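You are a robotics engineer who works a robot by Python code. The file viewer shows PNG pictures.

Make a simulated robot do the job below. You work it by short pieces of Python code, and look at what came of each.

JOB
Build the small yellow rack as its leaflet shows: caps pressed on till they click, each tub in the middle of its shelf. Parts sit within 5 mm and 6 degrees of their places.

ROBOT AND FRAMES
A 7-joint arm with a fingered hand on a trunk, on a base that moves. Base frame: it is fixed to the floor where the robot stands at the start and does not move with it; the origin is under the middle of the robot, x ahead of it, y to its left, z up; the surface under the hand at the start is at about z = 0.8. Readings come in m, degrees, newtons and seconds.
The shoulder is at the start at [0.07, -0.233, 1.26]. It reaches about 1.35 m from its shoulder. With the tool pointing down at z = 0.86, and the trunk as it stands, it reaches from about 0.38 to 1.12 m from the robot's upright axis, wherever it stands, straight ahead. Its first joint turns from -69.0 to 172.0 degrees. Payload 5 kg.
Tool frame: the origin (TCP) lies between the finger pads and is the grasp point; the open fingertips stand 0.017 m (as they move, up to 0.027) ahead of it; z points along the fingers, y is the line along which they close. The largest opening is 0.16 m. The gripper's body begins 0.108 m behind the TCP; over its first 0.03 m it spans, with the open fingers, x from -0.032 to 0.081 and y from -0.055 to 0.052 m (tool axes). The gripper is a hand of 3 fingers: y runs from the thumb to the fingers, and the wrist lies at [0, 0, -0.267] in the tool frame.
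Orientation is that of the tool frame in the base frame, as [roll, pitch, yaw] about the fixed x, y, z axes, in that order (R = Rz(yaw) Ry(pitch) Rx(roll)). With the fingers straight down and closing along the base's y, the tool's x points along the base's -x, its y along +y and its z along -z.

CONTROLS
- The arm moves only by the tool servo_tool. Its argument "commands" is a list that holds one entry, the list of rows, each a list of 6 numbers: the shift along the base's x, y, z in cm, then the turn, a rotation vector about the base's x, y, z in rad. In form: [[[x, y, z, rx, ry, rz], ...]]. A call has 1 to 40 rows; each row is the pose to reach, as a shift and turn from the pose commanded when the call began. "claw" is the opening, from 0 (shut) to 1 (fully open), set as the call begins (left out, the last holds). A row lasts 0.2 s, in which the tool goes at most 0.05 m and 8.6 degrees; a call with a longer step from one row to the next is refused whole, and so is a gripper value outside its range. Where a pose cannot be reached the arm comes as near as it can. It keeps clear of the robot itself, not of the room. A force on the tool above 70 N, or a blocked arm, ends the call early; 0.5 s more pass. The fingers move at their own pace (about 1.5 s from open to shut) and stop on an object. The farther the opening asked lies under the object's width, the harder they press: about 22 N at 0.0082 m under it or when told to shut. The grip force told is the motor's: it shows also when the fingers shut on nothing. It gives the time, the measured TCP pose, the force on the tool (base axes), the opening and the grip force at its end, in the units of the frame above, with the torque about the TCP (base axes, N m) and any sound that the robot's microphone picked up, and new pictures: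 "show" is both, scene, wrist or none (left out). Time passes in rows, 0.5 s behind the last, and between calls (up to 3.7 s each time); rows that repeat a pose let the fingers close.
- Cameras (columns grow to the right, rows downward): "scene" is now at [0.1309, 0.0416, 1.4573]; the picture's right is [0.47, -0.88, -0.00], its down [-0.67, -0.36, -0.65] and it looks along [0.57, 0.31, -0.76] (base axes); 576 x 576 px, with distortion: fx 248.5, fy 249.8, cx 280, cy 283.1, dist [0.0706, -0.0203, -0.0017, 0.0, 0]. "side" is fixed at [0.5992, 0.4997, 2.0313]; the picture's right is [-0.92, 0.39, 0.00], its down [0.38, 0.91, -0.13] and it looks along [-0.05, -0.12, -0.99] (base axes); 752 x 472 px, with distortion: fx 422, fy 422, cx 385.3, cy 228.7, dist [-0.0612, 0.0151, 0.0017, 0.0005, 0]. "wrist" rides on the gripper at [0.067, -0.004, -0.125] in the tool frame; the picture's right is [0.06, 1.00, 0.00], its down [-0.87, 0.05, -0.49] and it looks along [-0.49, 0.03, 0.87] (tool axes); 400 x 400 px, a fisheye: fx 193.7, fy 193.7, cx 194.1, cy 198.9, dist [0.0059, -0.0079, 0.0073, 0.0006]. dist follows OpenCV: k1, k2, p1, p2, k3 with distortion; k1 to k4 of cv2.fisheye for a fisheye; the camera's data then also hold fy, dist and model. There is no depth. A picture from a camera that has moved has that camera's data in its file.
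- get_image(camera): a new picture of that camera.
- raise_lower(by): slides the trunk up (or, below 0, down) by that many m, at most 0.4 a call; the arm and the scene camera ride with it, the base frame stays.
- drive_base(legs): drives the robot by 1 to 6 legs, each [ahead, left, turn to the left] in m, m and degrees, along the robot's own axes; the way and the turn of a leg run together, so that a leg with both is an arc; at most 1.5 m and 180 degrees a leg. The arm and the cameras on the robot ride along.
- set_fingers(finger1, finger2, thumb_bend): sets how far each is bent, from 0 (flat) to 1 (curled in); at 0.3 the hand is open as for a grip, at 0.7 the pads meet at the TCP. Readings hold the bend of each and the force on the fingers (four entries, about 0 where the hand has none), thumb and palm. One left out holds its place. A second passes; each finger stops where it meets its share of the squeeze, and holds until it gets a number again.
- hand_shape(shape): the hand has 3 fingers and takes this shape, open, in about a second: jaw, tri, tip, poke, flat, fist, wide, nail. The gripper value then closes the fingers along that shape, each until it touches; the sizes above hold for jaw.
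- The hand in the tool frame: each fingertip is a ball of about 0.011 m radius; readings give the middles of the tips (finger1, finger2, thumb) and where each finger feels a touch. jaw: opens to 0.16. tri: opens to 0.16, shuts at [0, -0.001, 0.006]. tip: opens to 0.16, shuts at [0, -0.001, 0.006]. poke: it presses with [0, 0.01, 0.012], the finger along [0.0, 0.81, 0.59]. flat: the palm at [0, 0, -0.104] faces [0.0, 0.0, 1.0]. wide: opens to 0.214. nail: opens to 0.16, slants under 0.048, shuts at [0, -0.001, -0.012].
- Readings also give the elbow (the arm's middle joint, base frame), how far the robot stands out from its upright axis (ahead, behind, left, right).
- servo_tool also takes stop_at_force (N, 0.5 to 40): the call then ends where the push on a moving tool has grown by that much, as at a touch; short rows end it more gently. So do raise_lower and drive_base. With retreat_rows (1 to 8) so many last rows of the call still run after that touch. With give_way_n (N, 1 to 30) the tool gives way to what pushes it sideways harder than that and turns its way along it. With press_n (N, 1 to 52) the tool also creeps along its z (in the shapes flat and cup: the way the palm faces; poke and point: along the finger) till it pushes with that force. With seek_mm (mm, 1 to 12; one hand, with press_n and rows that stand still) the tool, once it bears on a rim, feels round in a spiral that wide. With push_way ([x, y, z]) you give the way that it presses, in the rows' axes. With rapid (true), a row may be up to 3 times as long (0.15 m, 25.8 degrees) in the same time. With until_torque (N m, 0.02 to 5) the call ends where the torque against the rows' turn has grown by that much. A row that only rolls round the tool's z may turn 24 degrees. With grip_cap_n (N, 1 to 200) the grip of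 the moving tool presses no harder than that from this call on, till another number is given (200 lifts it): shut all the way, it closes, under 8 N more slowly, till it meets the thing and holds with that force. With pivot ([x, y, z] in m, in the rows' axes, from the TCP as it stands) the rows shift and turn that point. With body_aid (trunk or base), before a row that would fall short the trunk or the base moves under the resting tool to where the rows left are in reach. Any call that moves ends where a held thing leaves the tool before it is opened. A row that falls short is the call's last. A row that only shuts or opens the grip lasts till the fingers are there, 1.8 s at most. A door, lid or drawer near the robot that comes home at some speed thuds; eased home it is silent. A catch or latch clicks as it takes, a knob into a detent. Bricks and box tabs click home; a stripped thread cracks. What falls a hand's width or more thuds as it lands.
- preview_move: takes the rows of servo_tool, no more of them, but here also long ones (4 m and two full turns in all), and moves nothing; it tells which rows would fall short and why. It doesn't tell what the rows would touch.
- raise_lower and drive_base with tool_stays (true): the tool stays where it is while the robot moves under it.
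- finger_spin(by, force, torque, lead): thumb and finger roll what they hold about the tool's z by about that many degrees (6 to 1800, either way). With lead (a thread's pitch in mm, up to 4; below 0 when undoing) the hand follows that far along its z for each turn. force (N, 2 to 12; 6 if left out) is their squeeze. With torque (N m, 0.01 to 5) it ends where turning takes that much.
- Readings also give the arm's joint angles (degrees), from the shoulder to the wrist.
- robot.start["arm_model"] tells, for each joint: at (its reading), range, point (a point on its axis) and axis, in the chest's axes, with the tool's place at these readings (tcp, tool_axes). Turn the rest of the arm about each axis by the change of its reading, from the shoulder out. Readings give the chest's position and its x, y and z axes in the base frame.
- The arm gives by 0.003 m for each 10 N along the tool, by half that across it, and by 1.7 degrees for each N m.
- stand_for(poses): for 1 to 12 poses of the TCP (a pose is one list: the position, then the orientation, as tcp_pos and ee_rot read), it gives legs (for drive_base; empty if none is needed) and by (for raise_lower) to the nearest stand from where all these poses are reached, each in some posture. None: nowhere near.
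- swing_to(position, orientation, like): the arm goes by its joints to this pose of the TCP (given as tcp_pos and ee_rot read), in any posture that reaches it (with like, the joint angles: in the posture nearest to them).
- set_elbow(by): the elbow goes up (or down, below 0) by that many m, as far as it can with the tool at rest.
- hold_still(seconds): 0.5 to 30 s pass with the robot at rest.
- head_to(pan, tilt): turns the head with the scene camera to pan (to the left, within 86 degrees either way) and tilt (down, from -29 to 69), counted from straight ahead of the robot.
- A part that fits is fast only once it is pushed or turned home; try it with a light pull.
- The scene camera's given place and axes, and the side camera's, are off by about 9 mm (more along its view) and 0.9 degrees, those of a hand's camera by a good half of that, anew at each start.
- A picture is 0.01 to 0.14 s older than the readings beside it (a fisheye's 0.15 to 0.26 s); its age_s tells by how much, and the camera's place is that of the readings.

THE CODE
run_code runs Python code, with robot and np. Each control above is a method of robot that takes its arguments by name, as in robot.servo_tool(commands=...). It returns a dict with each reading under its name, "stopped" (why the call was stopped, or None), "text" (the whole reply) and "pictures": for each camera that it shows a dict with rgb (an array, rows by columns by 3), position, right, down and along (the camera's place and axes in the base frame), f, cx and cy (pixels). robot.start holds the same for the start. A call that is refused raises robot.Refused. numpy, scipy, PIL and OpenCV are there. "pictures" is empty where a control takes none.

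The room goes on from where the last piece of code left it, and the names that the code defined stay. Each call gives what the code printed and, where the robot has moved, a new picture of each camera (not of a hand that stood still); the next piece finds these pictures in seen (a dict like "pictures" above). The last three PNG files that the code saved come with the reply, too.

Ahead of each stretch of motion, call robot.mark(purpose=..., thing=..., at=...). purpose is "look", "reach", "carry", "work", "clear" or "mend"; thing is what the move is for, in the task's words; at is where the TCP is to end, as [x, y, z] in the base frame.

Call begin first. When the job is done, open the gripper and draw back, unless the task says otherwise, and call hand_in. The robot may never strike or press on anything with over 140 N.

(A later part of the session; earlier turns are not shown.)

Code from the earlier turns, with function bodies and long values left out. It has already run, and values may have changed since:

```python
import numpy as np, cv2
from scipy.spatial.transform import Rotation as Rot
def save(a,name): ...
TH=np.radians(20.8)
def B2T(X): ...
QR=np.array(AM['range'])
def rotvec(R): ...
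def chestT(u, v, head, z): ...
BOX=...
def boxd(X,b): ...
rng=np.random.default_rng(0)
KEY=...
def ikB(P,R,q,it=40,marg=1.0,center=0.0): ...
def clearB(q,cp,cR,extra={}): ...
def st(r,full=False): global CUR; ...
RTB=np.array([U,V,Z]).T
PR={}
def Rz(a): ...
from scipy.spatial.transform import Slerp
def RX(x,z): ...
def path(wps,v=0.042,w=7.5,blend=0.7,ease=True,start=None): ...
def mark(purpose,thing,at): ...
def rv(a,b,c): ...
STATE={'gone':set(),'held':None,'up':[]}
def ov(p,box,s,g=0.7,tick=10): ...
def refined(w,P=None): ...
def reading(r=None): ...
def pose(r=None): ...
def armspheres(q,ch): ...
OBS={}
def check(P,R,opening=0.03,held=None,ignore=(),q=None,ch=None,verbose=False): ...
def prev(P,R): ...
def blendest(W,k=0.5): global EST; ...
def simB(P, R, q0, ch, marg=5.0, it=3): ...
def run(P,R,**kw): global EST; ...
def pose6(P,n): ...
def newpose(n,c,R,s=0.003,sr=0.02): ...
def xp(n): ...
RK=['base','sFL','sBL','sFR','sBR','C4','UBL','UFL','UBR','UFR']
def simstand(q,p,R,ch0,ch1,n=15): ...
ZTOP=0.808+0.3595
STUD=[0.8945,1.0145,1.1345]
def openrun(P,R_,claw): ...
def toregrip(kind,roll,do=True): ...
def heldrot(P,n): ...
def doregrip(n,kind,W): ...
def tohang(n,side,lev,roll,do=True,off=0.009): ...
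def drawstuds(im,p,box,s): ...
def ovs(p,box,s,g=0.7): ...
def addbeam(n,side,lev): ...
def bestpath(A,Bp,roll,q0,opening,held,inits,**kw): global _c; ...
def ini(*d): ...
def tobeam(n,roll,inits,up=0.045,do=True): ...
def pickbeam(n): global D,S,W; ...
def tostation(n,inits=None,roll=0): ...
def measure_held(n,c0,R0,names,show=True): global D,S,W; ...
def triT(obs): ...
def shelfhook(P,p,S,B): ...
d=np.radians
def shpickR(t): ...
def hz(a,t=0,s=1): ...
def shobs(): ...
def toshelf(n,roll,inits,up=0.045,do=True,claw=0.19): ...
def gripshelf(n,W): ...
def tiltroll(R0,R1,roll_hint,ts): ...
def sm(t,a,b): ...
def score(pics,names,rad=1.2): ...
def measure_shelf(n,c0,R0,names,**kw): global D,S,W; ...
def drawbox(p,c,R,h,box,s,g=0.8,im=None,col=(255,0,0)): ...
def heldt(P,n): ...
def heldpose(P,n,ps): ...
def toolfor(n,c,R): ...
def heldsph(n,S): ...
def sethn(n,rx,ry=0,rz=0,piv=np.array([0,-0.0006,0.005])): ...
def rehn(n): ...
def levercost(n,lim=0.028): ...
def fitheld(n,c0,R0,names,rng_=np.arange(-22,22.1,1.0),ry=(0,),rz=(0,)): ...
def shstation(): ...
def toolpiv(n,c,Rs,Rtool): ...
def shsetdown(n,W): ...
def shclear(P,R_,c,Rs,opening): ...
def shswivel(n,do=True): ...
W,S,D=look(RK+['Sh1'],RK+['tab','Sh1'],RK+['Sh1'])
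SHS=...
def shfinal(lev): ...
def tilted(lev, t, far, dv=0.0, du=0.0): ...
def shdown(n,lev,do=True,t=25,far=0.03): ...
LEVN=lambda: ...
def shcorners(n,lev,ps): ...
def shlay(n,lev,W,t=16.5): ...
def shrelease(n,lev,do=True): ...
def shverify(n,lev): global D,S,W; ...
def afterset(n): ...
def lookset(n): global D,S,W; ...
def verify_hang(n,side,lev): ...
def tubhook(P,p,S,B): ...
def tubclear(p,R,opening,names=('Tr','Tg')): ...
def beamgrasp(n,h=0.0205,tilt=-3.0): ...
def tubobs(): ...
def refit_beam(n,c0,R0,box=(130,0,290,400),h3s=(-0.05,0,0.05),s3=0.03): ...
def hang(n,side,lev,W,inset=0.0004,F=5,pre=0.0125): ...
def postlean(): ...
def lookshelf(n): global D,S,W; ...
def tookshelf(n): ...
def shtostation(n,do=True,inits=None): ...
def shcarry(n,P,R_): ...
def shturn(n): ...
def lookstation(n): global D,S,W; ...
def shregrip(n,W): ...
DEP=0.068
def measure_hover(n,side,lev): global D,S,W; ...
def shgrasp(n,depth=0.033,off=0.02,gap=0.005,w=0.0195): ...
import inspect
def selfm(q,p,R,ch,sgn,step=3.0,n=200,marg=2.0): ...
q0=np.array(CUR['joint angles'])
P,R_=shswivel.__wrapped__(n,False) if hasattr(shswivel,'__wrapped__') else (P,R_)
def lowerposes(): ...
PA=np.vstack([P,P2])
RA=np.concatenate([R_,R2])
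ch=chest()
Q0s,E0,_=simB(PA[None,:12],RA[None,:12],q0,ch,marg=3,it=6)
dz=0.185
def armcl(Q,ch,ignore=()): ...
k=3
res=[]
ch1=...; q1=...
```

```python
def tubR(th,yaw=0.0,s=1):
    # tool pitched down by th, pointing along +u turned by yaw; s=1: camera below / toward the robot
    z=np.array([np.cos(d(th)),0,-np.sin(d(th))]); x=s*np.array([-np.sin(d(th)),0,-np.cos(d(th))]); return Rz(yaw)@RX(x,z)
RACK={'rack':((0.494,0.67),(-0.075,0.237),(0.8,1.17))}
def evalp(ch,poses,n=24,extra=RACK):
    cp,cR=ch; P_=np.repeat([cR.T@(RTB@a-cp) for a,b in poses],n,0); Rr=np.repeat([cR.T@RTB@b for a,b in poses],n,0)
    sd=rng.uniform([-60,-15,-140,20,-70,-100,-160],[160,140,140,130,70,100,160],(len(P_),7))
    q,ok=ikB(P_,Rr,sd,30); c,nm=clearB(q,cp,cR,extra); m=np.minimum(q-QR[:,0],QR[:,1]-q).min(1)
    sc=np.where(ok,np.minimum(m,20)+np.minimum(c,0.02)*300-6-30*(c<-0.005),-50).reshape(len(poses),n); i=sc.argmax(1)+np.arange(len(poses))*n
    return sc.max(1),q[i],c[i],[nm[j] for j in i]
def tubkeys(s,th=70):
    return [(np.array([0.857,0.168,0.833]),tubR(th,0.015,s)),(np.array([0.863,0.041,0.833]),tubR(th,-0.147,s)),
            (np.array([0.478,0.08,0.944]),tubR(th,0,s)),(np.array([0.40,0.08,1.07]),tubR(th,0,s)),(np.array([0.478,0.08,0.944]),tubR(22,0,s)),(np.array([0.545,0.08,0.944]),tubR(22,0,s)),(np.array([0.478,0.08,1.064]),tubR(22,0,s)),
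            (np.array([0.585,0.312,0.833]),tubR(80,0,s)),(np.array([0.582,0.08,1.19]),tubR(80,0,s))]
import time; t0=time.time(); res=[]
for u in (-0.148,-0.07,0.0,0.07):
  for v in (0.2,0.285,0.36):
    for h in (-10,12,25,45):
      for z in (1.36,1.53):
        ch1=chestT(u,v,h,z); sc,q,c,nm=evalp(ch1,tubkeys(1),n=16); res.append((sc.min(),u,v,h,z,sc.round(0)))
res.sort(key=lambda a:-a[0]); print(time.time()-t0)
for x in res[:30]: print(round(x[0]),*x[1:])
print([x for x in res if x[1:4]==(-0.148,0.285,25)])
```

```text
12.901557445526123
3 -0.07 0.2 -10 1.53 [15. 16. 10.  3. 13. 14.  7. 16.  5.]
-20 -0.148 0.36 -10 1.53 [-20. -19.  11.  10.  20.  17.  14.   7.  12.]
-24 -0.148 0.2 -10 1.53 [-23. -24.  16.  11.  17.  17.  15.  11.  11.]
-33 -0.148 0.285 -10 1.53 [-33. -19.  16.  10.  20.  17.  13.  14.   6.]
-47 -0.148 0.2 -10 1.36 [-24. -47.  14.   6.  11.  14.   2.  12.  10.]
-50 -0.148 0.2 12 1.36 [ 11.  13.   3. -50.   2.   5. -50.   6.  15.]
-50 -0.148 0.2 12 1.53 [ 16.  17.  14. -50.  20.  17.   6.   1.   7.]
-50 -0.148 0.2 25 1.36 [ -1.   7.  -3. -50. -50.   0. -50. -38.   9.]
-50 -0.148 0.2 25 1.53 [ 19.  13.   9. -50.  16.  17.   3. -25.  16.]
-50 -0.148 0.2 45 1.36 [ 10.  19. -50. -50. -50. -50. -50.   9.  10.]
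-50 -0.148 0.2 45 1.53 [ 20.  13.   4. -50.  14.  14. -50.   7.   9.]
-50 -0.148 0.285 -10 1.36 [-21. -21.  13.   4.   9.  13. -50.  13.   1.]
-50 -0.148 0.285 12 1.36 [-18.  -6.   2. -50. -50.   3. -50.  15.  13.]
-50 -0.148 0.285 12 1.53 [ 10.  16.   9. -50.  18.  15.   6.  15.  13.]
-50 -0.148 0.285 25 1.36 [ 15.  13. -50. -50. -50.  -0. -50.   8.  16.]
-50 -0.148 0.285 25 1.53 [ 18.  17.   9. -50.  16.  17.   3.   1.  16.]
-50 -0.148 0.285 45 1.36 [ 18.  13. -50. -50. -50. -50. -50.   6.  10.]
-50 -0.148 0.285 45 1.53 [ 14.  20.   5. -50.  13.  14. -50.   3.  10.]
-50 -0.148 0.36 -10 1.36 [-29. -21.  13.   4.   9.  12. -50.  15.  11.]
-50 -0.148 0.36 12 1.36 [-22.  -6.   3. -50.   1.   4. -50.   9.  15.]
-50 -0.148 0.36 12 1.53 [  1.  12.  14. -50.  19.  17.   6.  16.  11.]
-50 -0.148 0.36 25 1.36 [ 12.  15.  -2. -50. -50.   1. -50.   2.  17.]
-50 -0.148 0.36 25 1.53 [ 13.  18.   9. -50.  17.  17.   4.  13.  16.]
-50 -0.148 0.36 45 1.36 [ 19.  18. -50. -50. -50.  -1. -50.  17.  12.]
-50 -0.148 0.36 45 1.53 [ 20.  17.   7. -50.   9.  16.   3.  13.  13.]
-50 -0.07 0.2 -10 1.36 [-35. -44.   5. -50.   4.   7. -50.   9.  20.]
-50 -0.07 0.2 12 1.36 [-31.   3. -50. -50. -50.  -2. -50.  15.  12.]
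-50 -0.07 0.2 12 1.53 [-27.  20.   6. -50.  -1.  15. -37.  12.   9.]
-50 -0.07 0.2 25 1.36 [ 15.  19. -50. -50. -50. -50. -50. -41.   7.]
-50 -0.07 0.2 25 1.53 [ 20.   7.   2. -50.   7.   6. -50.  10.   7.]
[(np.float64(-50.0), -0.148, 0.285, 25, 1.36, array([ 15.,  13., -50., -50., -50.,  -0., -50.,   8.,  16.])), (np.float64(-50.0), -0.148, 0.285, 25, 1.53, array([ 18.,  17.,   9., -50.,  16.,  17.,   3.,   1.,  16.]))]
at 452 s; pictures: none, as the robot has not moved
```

```python
res=[]
for u in (-0.34,-0.28,-0.22):
  for v in (0.12,0.2,0.285,0.36):
    for h in (-10,12,25,45):
      for z in (1.42,1.53):
        ch1=chestT(u,v,h,z); sc,q,c,nm=evalp(ch1,tubkeys(1),n=32); res.append((sc.min(),u,v,h,z,sc.round(0)))
res.sort(key=lambda a:-a[0])
for x in res[:24]: print(round(x[0]),*x[1:])
```

```text
5 -0.22 0.12 25 1.53 [13. 15. 12.  5. 17. 17. 11. 18. 15.]
4 -0.28 0.12 45 1.53 [ 7. 15. 16.  4. 20. 17.  9. 17. 20.]
3 -0.28 0.2 45 1.53 [13. 14. 16.  3. 20. 17.  8. 15. 20.]
2 -0.22 0.285 25 1.53 [14. 14. 16.  2. 20. 17.  8. 14. 20.]
2 -0.22 0.36 25 1.53 [13.  2. 16.  4. 20. 17.  9. 14. 20.]
-4 -0.28 0.36 45 1.53 [ 6. -4. 16.  7. 20. 17. 11. 17. 20.]
-18 -0.28 0.285 45 1.53 [-18.  13.  16.   4.  15.  17.   9.  14.  20.]
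-19 -0.22 0.2 12 1.53 [-19. -18.  16.   9.  20.  17.  13.  19.  17.]
-19 -0.22 0.285 12 1.53 [-19. -18.  12.   8.  20.  17.  12.  18.  15.]
-19 -0.28 0.36 45 1.42 [-19. -19.  12.   2.  12.  14.   2.  13.  20.]
-20 -0.28 0.2 25 1.53 [-20. -19.  11.  10.  20.  17.  14.  16.  15.]
-20 -0.28 0.285 25 1.53 [-20. -19.  16.   9.  20.  17.  13.  19.  15.]
-20 -0.22 0.12 12 1.42 [-20. -18.  12.   7.  16.  17.   7.  14.  19.]
-20 -0.34 0.36 45 1.53 [-20. -20.  16.  13.  20.  17.  16.  20.  20.]
-20 -0.28 0.2 25 1.42 [-20. -19.   8.   5.  14.  17.   4.  14.  18.]
-20 -0.22 0.36 12 1.42 [-20. -20.  14.   3.  13.  16.   3.   7.  13.]
-20 -0.28 0.12 25 1.53 [-20. -19.  16.  12.  20.  17.  16.  20.  14.]
-20 -0.34 0.2 45 1.42 [-20. -20.  16.   5.  14.  17.   4.  15.  20.]
-21 -0.34 0.2 45 1.53 [-21. -19.  16.  10.  15.  17.  14.  20.  20.]
-21 -0.34 0.12 45 1.53 [-21. -19.  16.  11.  20.  17.  14.  20.  18.]
-21 -0.28 0.12 25 1.42 [-21. -19.   5.   7.  16.  17.   7.  15.  12.]
-21 -0.28 0.36 25 1.53 [-21. -20.  16.  10.  20.  17.  14.  19.  20.]
-21 -0.28 0.285 25 1.42 [-21. -20.  15.   4.  14.  17.   4.  11.  20.]
-21 -0.34 0.285 45 1.53 [-21. -20.  16.  11.  20.  17.  14.  19.  20.]
at 452 s; pictures: none, as the robot has not moved
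```

```python
def dens(P,R,k=3):
    t=np.arange(len(P)); tt=np.linspace(0,len(P)-1,(len(P)-1)*k+1)
    return np.stack([np.interp(tt,t,P[:,i]) for i in range(3)],1),Slerp(t,Rot.from_matrix(R))(tt).as_matrix()
k=3; Pd,Rd=dens(PA[k:],RA[k:],4)
for dz in (0.07,0.09,0.1,0.11,0.12,0.14,0.16,0.185):
    ch1=(ch[0]+[0,0,dz],ch[1]); q1,ok=simstand(Q0s[0,k],PA[k],RA[k],ch,ch1)
    Q,E,PT=simB(Pd[None],Rd[None],q1,ch1,marg=2,it=5); m=np.minimum(Q[0]-QR[:,0],QR[:,1]-Q[0])
    print(dz,'->',Q[0,(len(P)-1-k)*4].round(0),Q[0,-1].round(0),'err %.4f'%E.max(),'m',m.min(0).round(0),'dq/row',(4*np.abs(np.diff(Q[0],axis=0)).max(0)).round(0),'travel',np.abs(np.diff(Q[0],axis=0)).sum().round(0))
```

```text
0.07 -> [-57.  84.  29.  80.  23. 100.  85.] [  60.   94. -113.   83.   82.   70.  120.] err 0.0685 m [ 2. 33. 34. 35.  2. 15. 36.] dq/row [217.  73. 289.  52. 204.  71. 191.] travel 1305.0
0.09 -> [-58.  85.  29.  80.  16. 100.  76.] [  86.   93. -139.   82.   82.   71.  120.] err 0.0542 m [ 2. 32.  8. 36.  2. 15. 38.] dq/row [167.  49. 228.  27. 151.  56. 145.] travel 1340.0
0.1 -> [-51. 104.   7.  74. -56. 110.  -8.] [-33.  66.  34.  82. -78.  73.   7.] err 0.0265 m [  2.  43.  82.  37.   2.   5. 134.] dq/row [ 42.  50.  78.  17.  50.  50. 100.] travel 911.0
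0.11 -> [-55. 106.   8.  73. -58. 112. -12.] [-49.  70.  36.  86. -45.  79.  28.] err 0.0294 m [  2.  41.  83.  37.   2.   3. 130.] dq/row [ 66.  29. 119.  25.  79.  35. 100.] travel 814.0
0.12 -> [-57. 103.  12.  73. -54. 109.  -6.] [-38.  68.  31.  83. -66.  77.  13.] err 0.0000 m [  9.  44.  84.  38.   2.   6. 137.] dq/row [14. 20. 27. 10. 19. 24. 30.] travel 705.0
0.14 -> [-26.  88.  -8.  77.   0.  99.  56.] [-29.  67.  26.  78. -80.  74.   0.] err 0.0002 m [ 25.  53.  85.  40.   2.  16. 116.] dq/row [20. 22. 50. 10. 51. 29. 49.] travel 967.0
0.16 -> [ -8.  86. -27.  75.   7. 100.  61.] [-27.  68.  21.  76. -80.  75.  -2.] err 0.0000 m [ 31.  53.  87.  41.   2.  15. 111.] dq/row [21. 23. 55. 11. 53. 31. 42.] travel 993.0
0.185 -> [  6.  85. -43.  73.   8. 100.  61.] [-25.  69.  14.  74. -79.  77.  -6.] err 0.0000 m [ 33.  53.  89.  43.   2.  15. 111.] dq/row [24. 24. 55. 11. 58. 32. 43.] travel 1034.0
at 452 s; pictures: none, as the robot has not moved
```

```python
k=3; Pd,Rd=dens(PA[k:],RA[k:],2); res=[]; t0=time.time()
st_=[(u,v,h,z) for u in (-0.28,-0.22,-0.148,-0.08) for v in (0.15,0.22,0.285,0.35) for h in (0,12,25,35,45) for z in (1.36,1.45,1.53)]
for u,v,h,z in st_:
    ch1=chestT(u,v,h,z); q1,ok=simstand(Q0s[0,k],PA[k],RA[k],ch,ch1,n=6)
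    if not ok: continue
    Q,E,PT=simB(Pd[None],Rd[None],q1,ch1,marg=2,it=4); m=np.minimum(Q[0]-QR[:,0],QR[:,1]-Q[0]); D_=np.abs(np.diff(Q[0],axis=0))
    if E.max()<0.002: res.append((2*D_.max(),u,v,h,z,D_.sum().round(0),m.min().round(0),m.min(0).argmin()+1,armcl(Q[0,::6],ch1),q1.round(0),Q[0,2*(len(P)-1-k)].round(0),Q[0,-1].round(0)))
res.sort(key=lambda a:a[0]); print(time.time()-t0)
for x in res[:40]: print(round(x[0]),*x[1:])
```

```text
41.7928307056427
14 -0.08 0.15 25 1.36 480.0 4.0 5 (-0.016, 'big') [-26.  23.  69. 132. -65.  29.  57.] [-23.  73.  30.  98. -79.  74.  19.] [-25.  47.  49. 110. -72.  54.  40.]
15 -0.08 0.15 25 1.45 515.0 2.0 5 (-0.008, 'big') [-28.  19.  63. 126. -66.  30.  44.] [-17.  73.  14.  93. -81.  74.   6.] [-26.  47.  42. 104. -75.  53.  27.]
17 -0.08 0.15 35 1.36 494.0 2.0 5 (-0.002, 'big') [-32.  16.  83. 131. -67.  34.  56.] [-55.  66.  61.  99. -82.  77.  13.] [-42.  42.  65. 111. -69.  58.  39.]
17 -0.08 0.15 35 1.53 526.0 2.0 5 (0.014, 'big') [-36.  11.  69. 119. -67.  35.  32.] [-47.  71.  32.  88. -82.  77.  -9.] [-42.  43.  48.  99. -73.  58.  15.]
17 -0.08 0.15 35 1.45 509.0 2.0 5 (0.004, 'big') [-34.  12.  75. 126. -67.  35.  43.] [-53.  68.  48.  94. -82.  76.   2.] [-43.  42.  56. 106. -71.  58.  26.]
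18 -0.148 0.15 35 1.53 606.0 2.0 5 (0.031, 'big') [-32.  17.  66. 114. -65.  33.  33.] [-37.  82.  12.  80. -75.  88. -10.] [-34.  48.  43.  91. -75.  58.  13.]
19 -0.148 0.15 25 1.36 556.0 7.0 5 (-0.007, 'big') [-22.  28.  63. 126. -63.  26.  56.] [ -7.  83.   4.  90. -66.  82.  21.] [-18.  53.  41. 102. -72.  54.  37.]
19 -0.148 0.15 35 1.36 549.0 2.0 5 (0.014, 'big') [-29.  22.  78. 126. -65.  30.  55.] [-58.  76.  57.  89. -82.  82.   6.] [-39.  49.  60. 104. -66.  59.  38.]
19 -0.148 0.15 35 1.45 571.0 2.0 5 (0.019, 'big') [-31.  18.  71. 120. -65.  31.  43.] [-51.  79.  38.  84. -82.  84.  -6.] [-37.  48.  52.  98. -72.  58.  25.]
20 -0.08 0.15 25 1.53 570.0 2.0 5 (0.003, 'big') [-30.  17.  57. 119. -66.  31.  33.] [ -6.  74.  -6.  86. -82.  74.  -5.] [-27.  48.  33.  98. -73.  55.  17.]
21 -0.08 0.22 25 1.45 605.0 2.0 5 (0.036, 'big') [-31.  22.  67. 120. -68.  36.  42.] [-45.  88.  23.  87. -79.  90. -11.] [-33.  52.  44.  98. -76.  61.  20.]
21 -0.08 0.15 12 1.36 583.0 2.0 5 (-0.018, 'big') [-16.  29.  48. 130. -63.  24.  57.] [ 32.  68. -24.  93. -82.  71.  18.] [ -6.  56.  19. 108. -61.  54.  44.]
21 -0.08 0.15 0 1.36 590.0 2.0 5 (-0.028, 'big') [ -3.  33.  28. 127. -61.  20.  56.] [ 59.  56. -54.  86. -82.  72.  16.] [ 22.  60. -18. 104. -50.  55.  48.]
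22 -0.08 0.35 12 1.36 640.0 6.0 5 (0.082, 'UBR') [-23.  40.  60. 111. -69.  42.  48.] [-46. 106.  15.  81. -42. 106.  18.] [-47.  78.  37.  93. -34.  82.  45.]
24 -0.08 0.15 0 1.45 623.0 2.0 5 (-0.029, 'big') [ -8.  29.  26. 122. -62.  22.  45.] [ 61.  55. -66.  81. -82.  74.   5.] [ 22.  60. -28.  99. -47.  57.  39.]
24 -0.22 0.15 35 1.45 653.0 2.0 5 (0.044, 'big') [-27.  24.  67. 114. -63.  29.  43.] [-39.  89.  15.  75. -67.  95.   0.] [-27.  53.  45.  87. -77.  58.  20.]
24 -0.08 0.15 12 1.45 622.0 2.0 5 (-0.014, 'big') [-19.  26.  44. 125. -64.  25.  45.] [ 36.  68. -38.  88. -82.  72.   7.] [ -9.  61.   8. 104. -52.  57.  37.]
27 -0.08 0.15 0 1.53 667.0 2.0 5 (-0.019, 'big') [-10.  27.  23. 115. -63.  24.  34.] [ 63.  52. -79.  75. -82.  77.  -6.] [ 24.  59. -36.  93. -48.  59.  31.]
28 -0.08 0.15 12 1.53 661.0 2.0 5 (-0.023, 'big') [-21.  24.  40. 118. -64.  27.  34.] [ 42.  66. -54.  82. -82.  74.  -3.] [ -7.  64.  -5.  98. -44.  60.  32.]
28 -0.148 0.15 0 1.36 691.0 2.0 5 (-0.01, 'big') [  4.  35.  20. 120. -59.  19.  54.] [ 78.  52. -82.  74. -82.  83.   5.] [ 34.  57. -28.  95. -53.  57.  44.]
30 -0.22 0.22 35 1.53 807.0 2.0 5 (0.082, 'UFR') [-31.  26.  65. 102. -65.  37.  31.] [-35.  88.  -1.  69. -33. 101.  22.] [-33.  62.  33.  73. -80.  72.  -0.]
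31 -0.148 0.15 0 1.45 746.0 2.0 5 (0.001, 'big') [ -1.  32.  19. 115. -60.  21.  44.] [ 79.  48. -95.  69. -79.  88.  -4.] [ 33.  55. -34.  90. -55.  58.  34.]
32 -0.148 0.15 12 1.36 699.0 2.0 5 (-0.024, 'big') [-10.  34.  41. 124. -60.  22.  56.] [ 60.  68. -59.  81. -82.  79.  10.] [  3.  66.   0. 101. -44.  59.  49.]
33 -0.28 0.15 35 1.45 765.0 3.0 5 (0.067, 'big') [-24.  29.  63. 108. -61.  28.  42.] [-10.  87. -13.  72. -28.  96.  39.] [-20.  59.  37.  78. -79.  60.  16.]
34 -0.08 0.22 25 1.53 726.0 2.0 5 (0.047, 'big') [-33.  21.  61. 113. -68.  37.  31.] [-16.  88. -16.  86. -51.  90.   7.] [-31.  53.  35.  91. -78.  62.   9.]
34 -0.08 0.285 25 1.53 741.0 2.0 5 (0.082, 'UFR') [-35.  25.  64. 107. -70.  43.  28.] [-61. 102.   9.  78. -63. 107. -22.] [-39.  62.  33.  84. -78.  72.  -0.]
35 -0.148 0.15 25 1.45 678.0 3.0 5 (0.008, 'big') [-24.  24.  58. 120. -64.  28.  44.] [ 19.  80. -29.  83. -76.  82.   2.] [-18.  52.  34.  96. -74.  54.  26.]
35 -0.148 0.15 12 1.45 742.0 2.0 5 (-0.019, 'big') [-13.  30.  38. 118. -61.  23.  44.] [ 64.  65. -74.  76. -82.  82.  -2.] [  5.  66. -10.  96. -43.  61.  41.]
35 -0.22 0.15 35 1.53 762.0 2.0 5 (0.062, 'big') [-28.  23.  62. 108. -63.  31.  33.] [ -9.  85. -20.  74. -45.  94.  16.] [-26.  54.  36.  80. -78.  60.  10.]
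36 -0.08 0.22 0 1.36 782.0 2.0 5 (0.004, 'big') [ -5.  37.  32. 122. -62.  27.  55.] [ 84.  60. -93.  81. -81.  89.   1.] [ 24.  67. -24. 100. -44.  64.  47.]
37 -0.28 0.15 35 1.53 889.0 6.0 5 (0.079, 'big') [-25.  28.  58. 102. -61.  30.  33.] [ 17.  83. -47.  67. -20.  97.  41.] [-18.  61.  24.  71. -76.  65.   7.]
37 -0.28 0.285 25 1.53 841.0 5.0 6 (0.082, 'UBR') [-21.  40.  49.  89. -63.  40.  29.] [ 51.  74. -81.  50.   1. 110.  61.] [ -4.  75. -23.  66.  21.  88.  80.]
37 -0.28 0.22 35 1.53 947.0 2.0 5 (0.082, 'UFR') [-28.  31.  62.  96. -63.  37.  31.] [  3.  83. -35.  61.  -6. 103.  52.] [-21.  70.  14.  63. -79.  80.  -5.]
38 -0.28 0.285 35 1.53 1025.0 2.0 5 (0.082, 'UFR') [-31.  35.  64.  89. -66.  42.  27.] [ -1.  81. -31.  53.   0. 111.  58.] [-27.  78.   2.  58. -66.  97.  -2.]
38 -0.148 0.15 12 1.53 796.0 2.0 5 (-0.002, 'big') [-15.  28.  35. 112. -62.  25.  34.] [ 69.  61. -91.  70. -80.  87. -11.] [  8.  63. -17.  90. -47.  62.  30.]
38 -0.08 0.22 0 1.45 824.0 2.0 5 (0.014, 'big') [ -9.  34.  29. 116. -63.  29.  43.] [  85.   56. -106.   77.  -77.   92.   -7.] [ 25.  65. -32.  95. -47.  65.  36.]
39 -0.28 0.285 25 1.45 934.0 2.0 5 (0.082, 'UBR') [-21.  41.  54.  95. -64.  37.  37.] [ 44.  78. -65.  57.  12. 108.  79.] [  9.  73. -35.  60.  80.  90. 140.]
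42 -0.148 0.22 25 1.45 752.0 2.0 5 (0.055, 'big') [-27.  27.  62. 114. -66.  34.  42.] [-17.  90.  -9.  84. -35.  93.  29.] [-24.  57.  36.  89. -78.  62.  17.]
43 -0.148 0.15 0 1.53 799.0 2.0 5 (0.018, 'big') [ -3.  30.  17. 109. -61.  23.  34.] [  79.   44. -107.   64.  -74.   94.   -9.] [ 33.  53. -38.  83. -59.  60.  24.]
45 -0.22 0.15 0 1.45 833.0 2.0 5 (0.037, 'big') [  7.  34.  12. 107. -58.  21.  42.] [  87.   40. -113.   58.  -63.  101.    5.] [ 43.  50. -40.  77. -64.  60.  26.]
at 452 s; pictures: none, as the robot has not moved
```

```python
n='Sh3'; c,Rs=heldpose(PR,n,refined(W)); cS,RS=shstation(); blendest(W,0.7)
p,R=pose(); L=RS[:,0]; Rg=RX(np.cross([0,0,1],-L),-L); g=cS+L*(0.127-DEP)+[0,0,0.0006]
a0=np.degrees(np.arctan2(R[1,2],R[0,2])); a1=np.degrees(np.arctan2(Rg[1,2],Rg[0,2]))
def swp(t,rad):
    a=a0+(a1-a0)*t; Rm=hz(a,-5*(1-t)**2); q=cS-np.array([np.cos(d(a)),np.sin(d(a)),0])*rad; q[2]=g[2]; return q,Rm
P,R_=path([swp(0.2,0.088),swp(0.38,0.095)],w=8.0); print(shclear(P,R_,cS,RS,0.058).round(3)); check(P,R_,0.058); ok=prev(P,R_)
if ok:
    mark('reach','shelf',g); r=openrun(P,R_,0.36)
    STATE['held']=None; STATE['set'].append(n); newpose(n+'s',np.r_[c[:2],cS[2]+0.0005],Rz(rotvec(Rs@RS.T)[2])@RS,(0.003,0.003,0.001),(0.005,0.005,0.02))
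    p0=reading()[0]; r=st(robot.raise_lower(by=0.175,tool_stays=True)); print(r['text'][:300]); print(reading()[0]-p0)
```

```text
[0.024 0.025 0.025 0.025 0.025 0.025]
rows 6 ik True margin (12, 5) qend [-30.  40.  70. 108. -72.  43.  46.] elbow [-0.   -0.33  1.  ]
   [(('hand', 'UFR'), (0.019, 0)), (('hand', 'hB4'), (0.027, 0))]
every row is in reach
t 454.5 tcpT [ 0.5423 -0.1459  1.1746] rot [88.2, 0.0, 175.4] F [0.2 0.2 0.5] M [-0.01 -0.03 -0.04] w 0.0576 g 0.0 q [-33.6, 40.6, 70.2, 108.6, -67.5, 45.0, 47.2] chz 1.3626 stopped None
t 457.8 tcpT [ 0.5418 -0.1459  1.1741] rot [88.2, 0.0, 175.4] F [-0.4  0.4  0.4] M [-0.02  0.01 -0.01] w 0.0576 g 0.0 q [-36.4, 38.2, 55.7, 98.1, -65.7, 47.7, 27.6] chz 1.5364 stopped None
time_s: 457.8
tcp_pos: [0.5583, 0.056, 1.1741]
ee_rot: [88.2, 0.0, 175.4]
wrist_force: [-0.5, 0.2, 0.4]
torque: [-0.02, 0.0, -0.01]
width: 0.0576
grip_force: 0.0
shape: jaw
bend: [0.56, 0.56, 0.55]
finger forces: [0.0, 0.0, 0.0, 0.0, 0.0, 0.0]
fingertips: [[0.0151, 0.0386, 0.0066], [-0.0151, 0.0391,
[-0.0005 -0.     -0.0005]
at 458 s; pictures: scene, wrist, side
```

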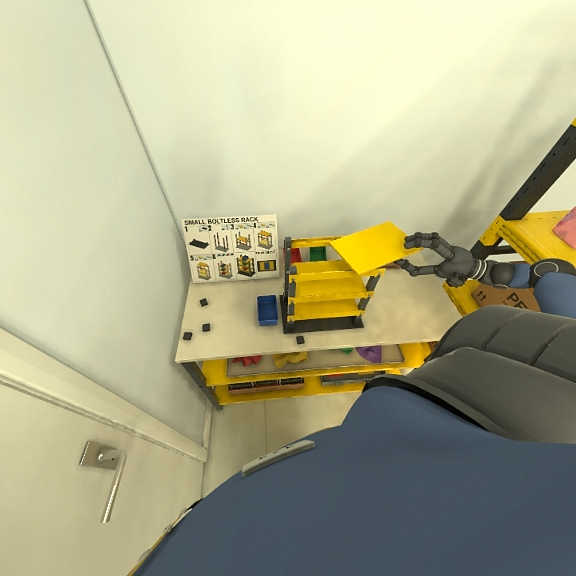

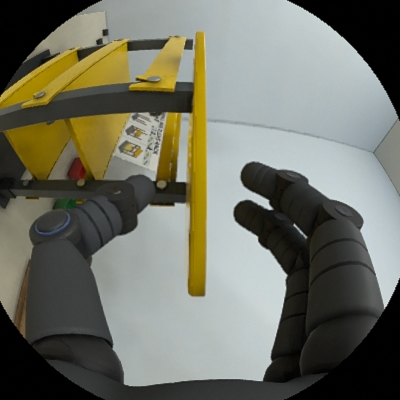

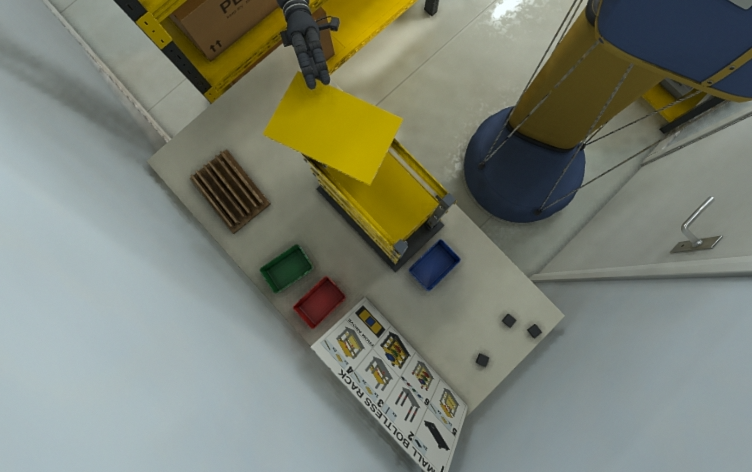

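```python
lookstation('Sh3')
c,Rs=pose6(PR,'Sh3s'); c[2]=ZTOP+0.0049; L=Rs[:,0].copy(); L[2]=0; L/=np.linalg.norm(L); Rg=RX(np.cross([0,0,1],-L),-L); g=c+L*(0.127-DEP); print(g)
P,R_=path([swp(0.55,0.095),swp(0.8,0.082),(g,Rg)],w=5.0); print(shclear(P,R_,cS,RS,0.045).round(3)); check(P,R_,0.045,verbose=True); ok=prev(P,R_)
P2,R2=path(lowerposes(),start=(P[-1],R_[-1])); prev(np.vstack([P,P2]),np.concatenate([R_,R2]))
```

```text
W83_0=-2.6±0.2  W83_1=1.0±0.2  W83_2=1.0±0.2  W83_3=1.9±0.6  W83_4=-0.6±0.7  W83_5=2.1±0.6  S83_0=0.0±0.4  S83_1=0.1±0.5  S83_2=0.2±0.4  S83_3=0.3±0.5  S83_4=0.3±0.5  S83_5=-0.2±0.7  Sh3sx0=582.2±0.2  Sh3sx1=-60.2±0.2  Sh3sx2=1171.7±0.2  Sh3sx3=-1.4±1.0  Sh3sx4=-0.5±1.5  Sh3sx5=0.8±2.3
[ 0.5437 -0.1451  1.1708] [ 0.5423 -0.1453  1.1726]
[ 0.6034 -0.1153  1.1724]
[0.018 0.018 0.018 0.019 0.018 0.018 0.018 0.018 0.018 0.018 0.018 0.018]
0 [ 0.544 -0.146  1.173] [-36.  39.  55.  97. -66.  48.  27.] True (0.059, 'hand', 'UFR') [-0.04 -0.34  1.18]
1 [ 0.549 -0.148  1.173] [-36.  43.  53.  94. -67.  51.  24.] True (0.062, 'hand', 'UFR') [-0.01 -0.36  1.2 ]
2 [ 0.556 -0.15   1.172] [-37.  48.  49.  90. -70.  56.  20.] True (0.067, 'hand', 'UFR') [ 0.02 -0.38  1.23]
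3 [ 0.564 -0.151  1.172] [-37.  54.  45.  86. -71.  62.  15.] True (0.07, 'hand', 'UFR') [ 0.06 -0.4   1.27]
4 [ 0.571 -0.149  1.172] [-38.  60.  39.  82. -73.  67.  10.] True (0.071, 'hand', 'UFR') [ 0.1  -0.41  1.31]
5 [ 0.579 -0.146  1.172] [-38.  68.  31.  79. -73.  75.   5.] True (0.073, 'hand', 'UFR') [ 0.15 -0.42  1.36]
6 [ 0.586 -0.143  1.172] [-37.  76.  21.  76. -70.  83.   0.] True (0.072, 'hand', 'UBR') [ 0.2  -0.42  1.41]
7 [ 0.592 -0.138  1.172] [-34.  83.   7.  75. -60.  91.   3.] True (0.065, 'hand', 'UBR') [ 0.24 -0.41  1.46]
8 [ 0.596 -0.131  1.172] [-27.  87.  -5.  75. -43.  95.  15.] True (0.057, 'hand', 'UBR') [ 0.26 -0.4   1.48]
9 [ 0.6   -0.123  1.172] [-19.  87. -16.  76. -17.  97.  38.] True (0.049, 'hand', 'UBR') [ 0.27 -0.4   1.49]
10 [ 0.603 -0.117  1.172] [ -6.  86. -31.  75.   6.  99.  59.] True (0.043, 'hand', 'UBR') [ 0.27 -0.4   1.47]
11 [ 0.603 -0.115  1.172] [ -2.  85. -35.  74.  10. 100.  63.] True (0.041, 'hand', 'UBR') [ 0.27 -0.4   1.46]
rows 12 ik True margin (11, 5) qend [ -2.  85. -35.  74.  10. 100.  63.] elbow [ 0.27 -0.4   1.46]
   [(('hand', 'UBR'), (0.041, 11)), (('hand', 'hB5'), (0.051, 11)), (('hand', 'UFR'), (0.059, 0))]
every row is in reach
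every row is in reach
at 458 s; pictures: scene, wrist, side, a.png
```

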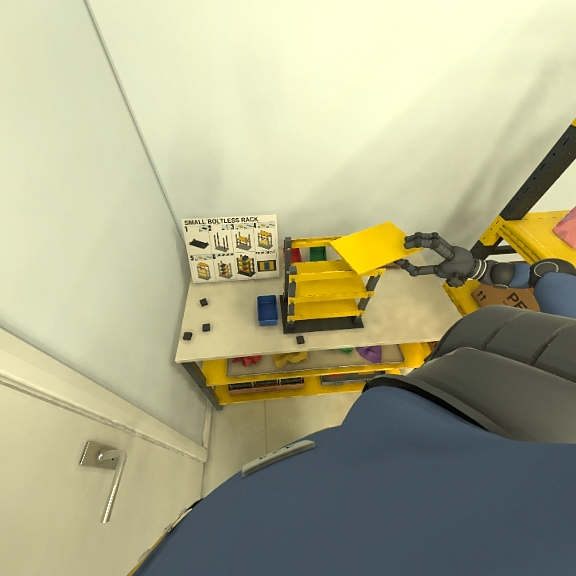

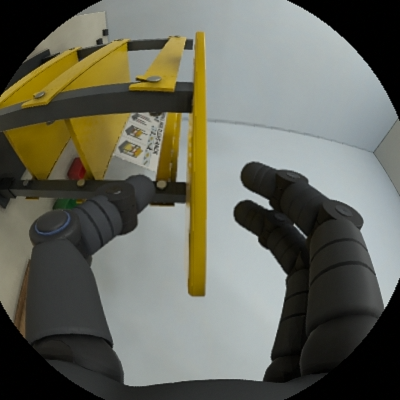

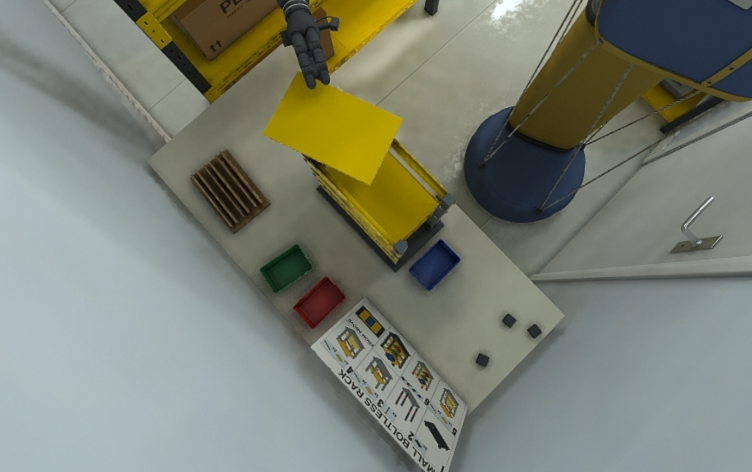

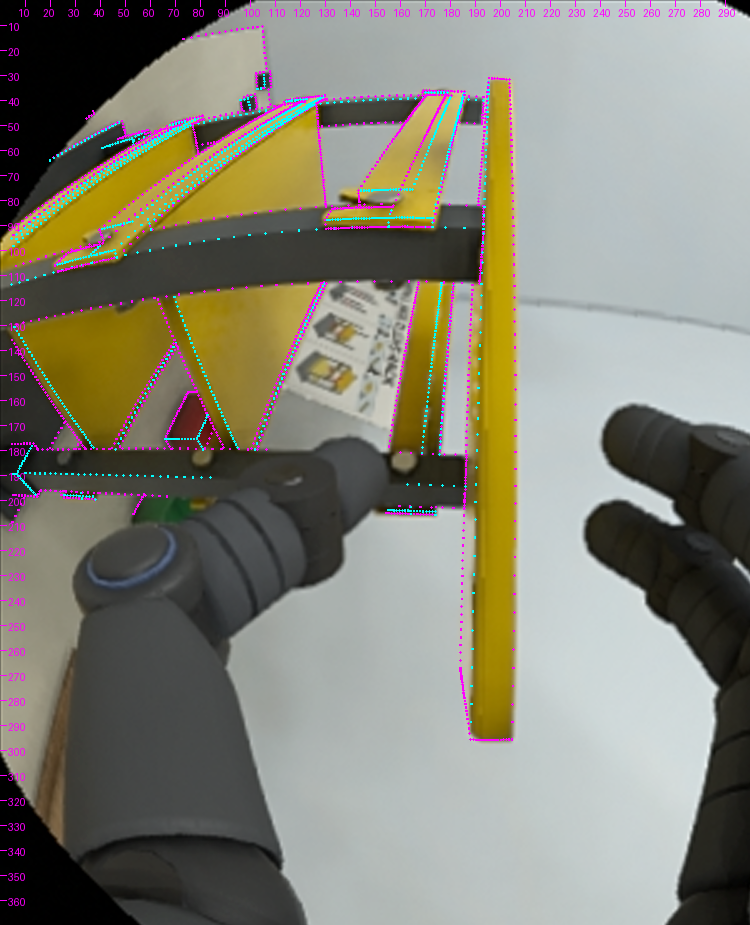

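```python
blendest(W,0.7); P,R_=path([swp(0.55,0.095),swp(0.8,0.082),(g,Rg)],w=5.0); mark('reach','shelf',g); r=run(P,R_,claw=0.27); print(r['finger forces'])
```

```text
t 460.9 tcpT [ 0.6051 -0.1149  1.1739] rot [90.3, -0.1, -138.0] F [-0.7 -0.4 -0.2] M [0.06 0.01 0.02] w 0.0439 g 0.0 q [-5.0, 86.5, -32.3, 75.4, 7.4, 99.5, 59.9] chz 1.5376 stopped None
[0.0, 0.1, 0.0, 0.0, 0.1, 0.0]
at 461 s; pictures: scene, wrist, side
```

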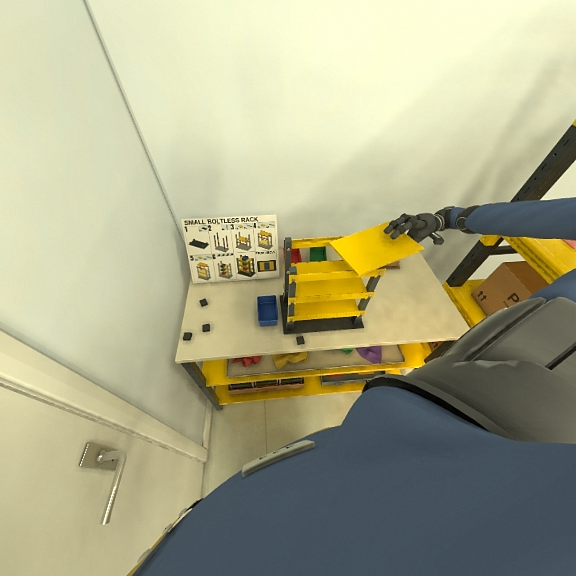

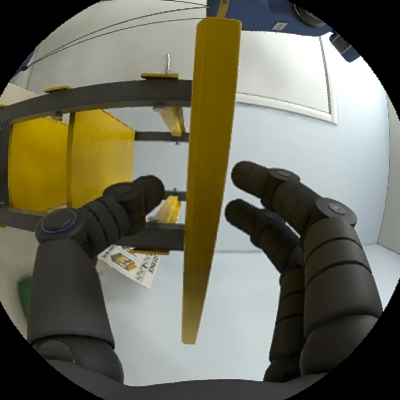

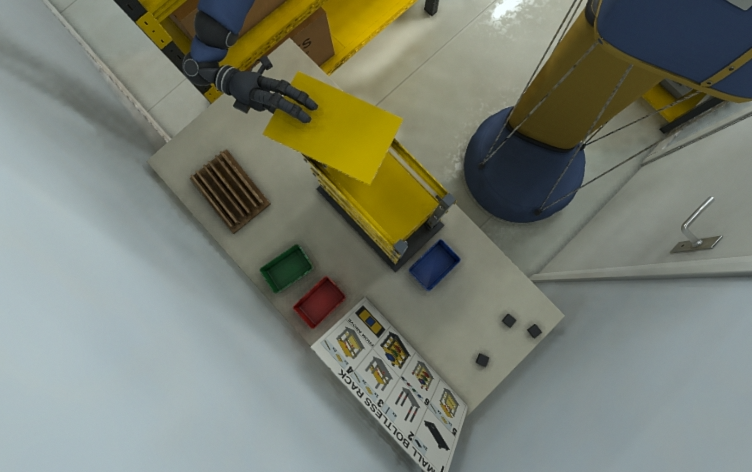

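```python
lookstation('Sh3'); print(g, np.degrees(rotvec(refined(W)[1]@Rg.T)).round(2))
```

```text
W84_0=-0.1±0.3  W84_1=2.0±0.2  W84_2=1.1±0.2  W84_3=-1.3±0.8  W84_4=0.4±0.9  W84_5=1.4±0.8  S84_0=-0.1±0.4  S84_1=0.1±0.5  S84_2=0.2±0.4  S84_3=0.4±0.5  S84_4=0.3±0.4  S84_5=-0.5±0.7  Sh3sx0=582.2±0.2  Sh3sx1=-60.2±0.2  Sh3sx2=1172.5±0.3  Sh3sx3=0.3±2.4  Sh3sx4=3.2±1.3  Sh3sx5=0.8±1.8
[ 0.6058 -0.113   1.1725] [ 0.6034 -0.1153  1.1724]
[ 0.6034 -0.1153  1.1724] [-0.18  0.16  0.03]
at 461 s; pictures: a.png
```

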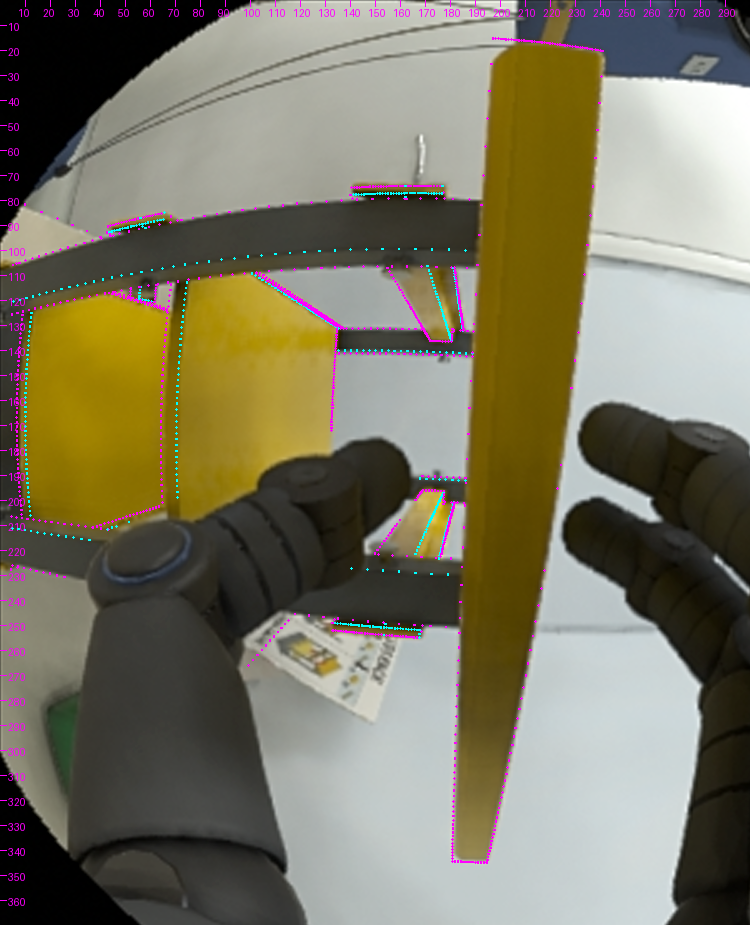

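```python
shregrip('Sh3',W)
```

```text
t 462.8 tcpT [ 0.6002 -0.1176  1.1761] rot [89.9, 0.6, -138.1] F [ 0.2 -0.2  0.1] M [-0.03 -0.02 -0.01] w 0.0188 g 0.1 q [-8.6, 86.9, -28.8, 75.6, 3.8, 99.7, 55.5] chz 1.5376 stopped None
   reading-est [-0.0032 -0.0023  0.0037] 0.62
t 463.9 tcpT [ 0.6    -0.1172  1.176 ] rot [89.9, 0.6, -138.0] F [-0.3 -0.2 -0.7] M [0.02 0.02 0.01] w 0.0048 g 21.9 q [-8.5, 86.9, -28.9, 75.6, 3.8, 99.7, 55.6] chz 1.5376 stopped None
   mean force [0.2, -0.15, 0.36]
  touch [[0.015, 0.0042, 0.0057], [-0.0153, 0.0043, 0.0059], [0.0003, -0.0054, 0.0047]] [7.2, 7.7, 0.0, 0.0, 15.0, 0.1]
[[0.0152, 0.0117, 0.0057], [-0.0149, 0.0123, 0.0068], [0.0002, -0.0152, 0.0051]]
at 464 s; pictures: scene, wrist, side
```

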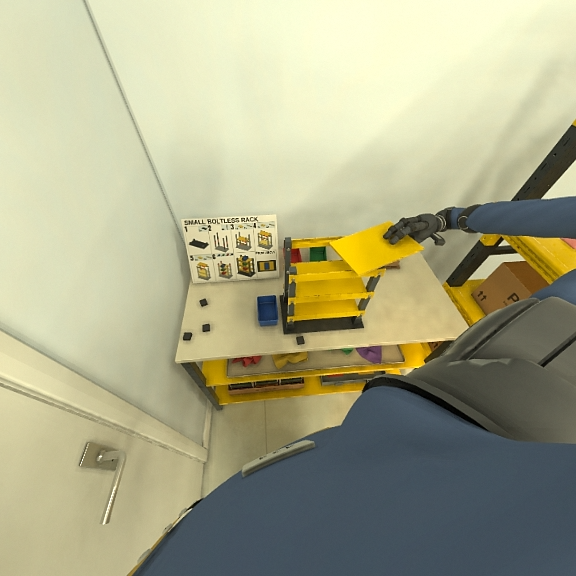

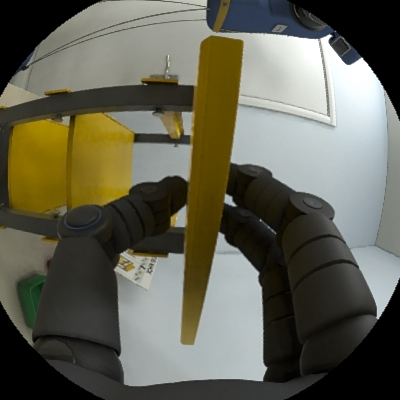

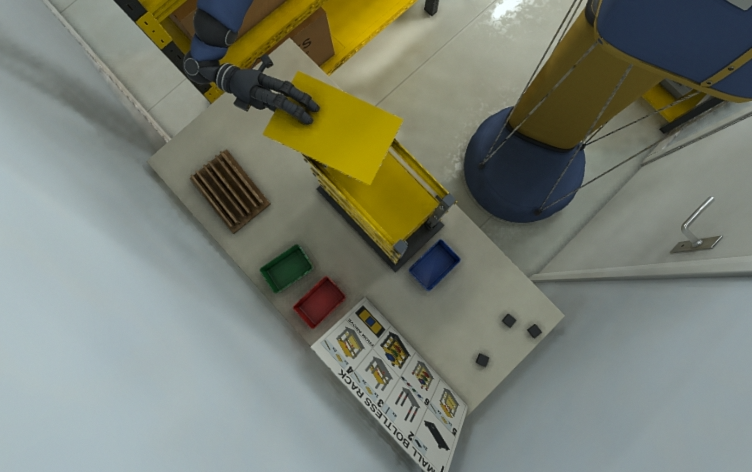

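```python
measure_shelf('Sh3',*shstation(),RK+LEVN(),rng_=np.arange(-2,3.1,1.0),rz=(-1,0,1)); save(ov(W,(0,0,300,370),2.5,0.9),'a.png')
print(PR['shL'],PR['shW'],PR['shT'],ZTOP,STUD,shfinal(2)[0])
```

```text
[(152, 1.0, 0.0, 1.0), (142, 0.0, 0.0, 1.0), (141, 1.0, 0.0, 0.0), (138, 0.0, 0.0, 0.0), (134, 1.0, 0.0, -1.0)]
W85_0=-0.8±0.2  W85_1=0.8±0.2  W85_2=1.2±0.2  W85_3=0.6±0.8  W85_4=-1.3±0.9  W85_5=1.2±0.8  S85_0=0.1±0.4  S85_1=0.0±0.4  S85_2=0.0±0.4  S85_3=0.2±0.5  S85_4=0.4±0.4  S85_5=-0.6±0.6  Sh3h0=-2.1±0.2  Sh3h1=0.9±0.1  Sh3h2=0.4±0.2  Sh3h3=-21.5±0.7  Sh3h4=-4.9±2.2  Sh3h5=-9.6±0.6
tool [ 0.6013 -0.1158  1.1727] rd [ 0.6    -0.1172  1.176 ] est [ 0.6034 -0.1153  1.1724]
shelf-target mm [-1.   0.   1.6] rot deg [ 0.41  0.38 -0.2 ]
in hand deg [-0.2 -0.3  0.4]
0.25419326165624156 0.15928308857412612 0.009468710303847565 1.1675 [0.8945, 1.0145, 1.1345] [0.5819 0.0807 1.1465]
at 464 s; pictures: a.png
```

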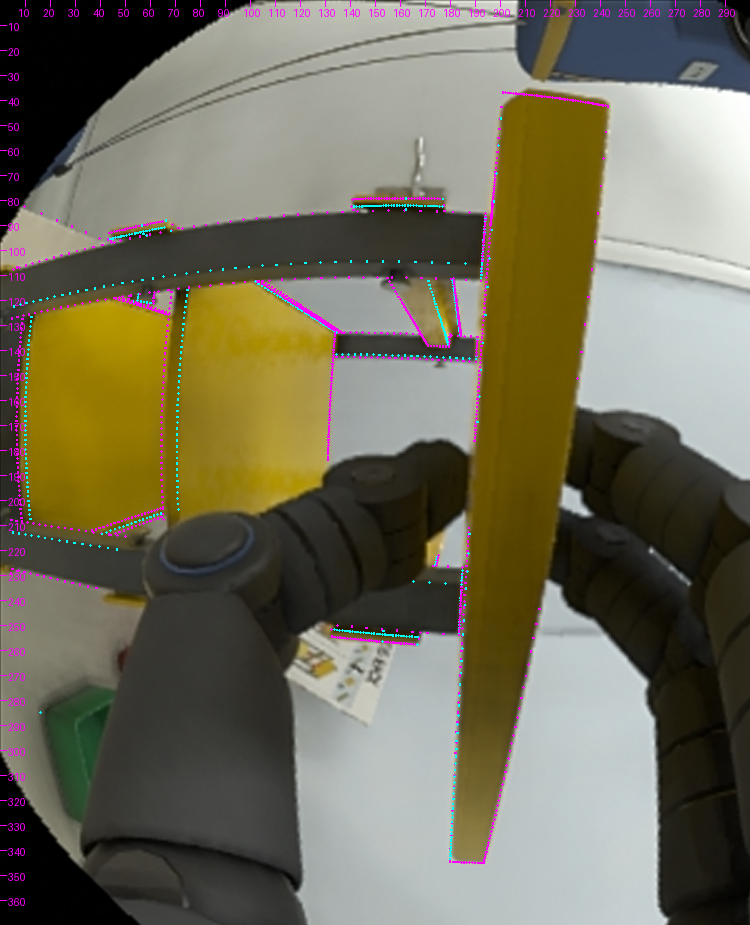

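```python
n='Sh3'; rehn(n); blendest(W,0.8); p,R=pose()
sethn(n,d(15)); H1=heldsph(n,SHS); sethn(n,d(9)); H2=heldsph(n,SHS); sethn(n,d(12)); HS_=np.vstack([H1,H2])
tp,Rt=toolfor(n,*tilted(2,17,0.036)); print(tp,Rt.round(3))
Rm=rv(*(0.3*rotvec(Rt@R.T)))@R
P,R_=path([(p+[0,0,0.016],R,0.008),(p+[0,0.004,0.045],R,0.016),(p+(tp-p)*0.3+[0,0,0.05],Rm,0.02),(tp+[0,-0.01,0.012],Rt,0.024),(tp,Rt,0.012)],w=4)
check(P[4:],R_[4:],0.01,HS_,verbose=True); prev(P,R_)
print([round(float((a+HS_[:,:3]@b.T)[:,2].min()),3) for a,b in zip(P,R_)])
```

```text
[0.5804 0.0238 1.2366] [[-1.    -0.01  -0.016]
 [-0.017  0.093  0.996]
 [-0.009  0.996 -0.093]]
0 [ 0.601 -0.11   1.214] [-17.  91. -17.  78. -20.  99.  36.] True (0.013, 'held', 'hB4') [ 0.28 -0.4   1.52]
1 [ 0.599 -0.098  1.226] [-13.  92. -18.  80. -37.  96.  21.] True (0.023, 'held', 'hB4') [ 0.28 -0.4   1.53]
2 [ 0.597 -0.083  1.236] [ -7.  90. -19.  80. -60.  92.   4.] True (0.031, 'held', 'hB4') [ 0.28 -0.4   1.51]
3 [ 0.594 -0.064  1.242] [-20.  81.   9.  81. -81.  81.  -3.] True (0.035, 'held', 'hB4') [ 0.25 -0.4   1.44]
4 [ 0.59  -0.042  1.244] [-23.  70.  25.  86. -81.  68.   9.] True (0.034, 'hand', 'UBR') [ 0.21 -0.4   1.36]
5 [ 0.586 -0.02   1.246] [-21.  63.  32.  92. -80.  59.  17.] True (0.033, 'held', 'hB4') [ 0.18 -0.39  1.3 ]
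6 [0.583 0.001 1.247] [-21.  58.  36.  97. -78.  53.  24.] True (0.031, 'held', 'hB4') [ 0.15 -0.37  1.26]
7 [0.581 0.016 1.244] [-20.  55.  38.  99. -76.  49.  27.] True (0.021, 'held', 'UBL') [ 0.14 -0.36  1.24]
8 [0.58  0.022 1.238] [-20.  54.  37. 100. -76.  48.  28.] True (0.013, 'held', 'UBL') [ 0.14 -0.36  1.23]
9 [0.58  0.024 1.237] [-20.  54.  37. 100. -75.  48.  28.] True (0.011, 'held', 'UBL') [ 0.14 -0.36  1.23]
rows 10 ik True margin (3, 5) qend [-20.  54.  37. 100. -75.  48.  28.] elbow [ 0.14 -0.36  1.23]
   [(('held', 'UBL'), (0.011, 9)), (('held', 'UFL'), (0.011, 9)), (('held', 'hB4'), (0.013, 0)), (('held', 'UFR'), (0.018, 0)), (('held', 'hB5'), (0.019, 9)), (('held', 'UBR'), (0.031, 0)), (('hand', 'UBR'), (0.034, 5))]
every row is in reach
[1.129, 1.134, 1.143, 1.155, 1.169, 1.179, 1.187, 1.19, 1.19, 1.189, 1.187, 1.183, 1.177, 1.175]
at 464 s; pictures: scene, wrist, side
```

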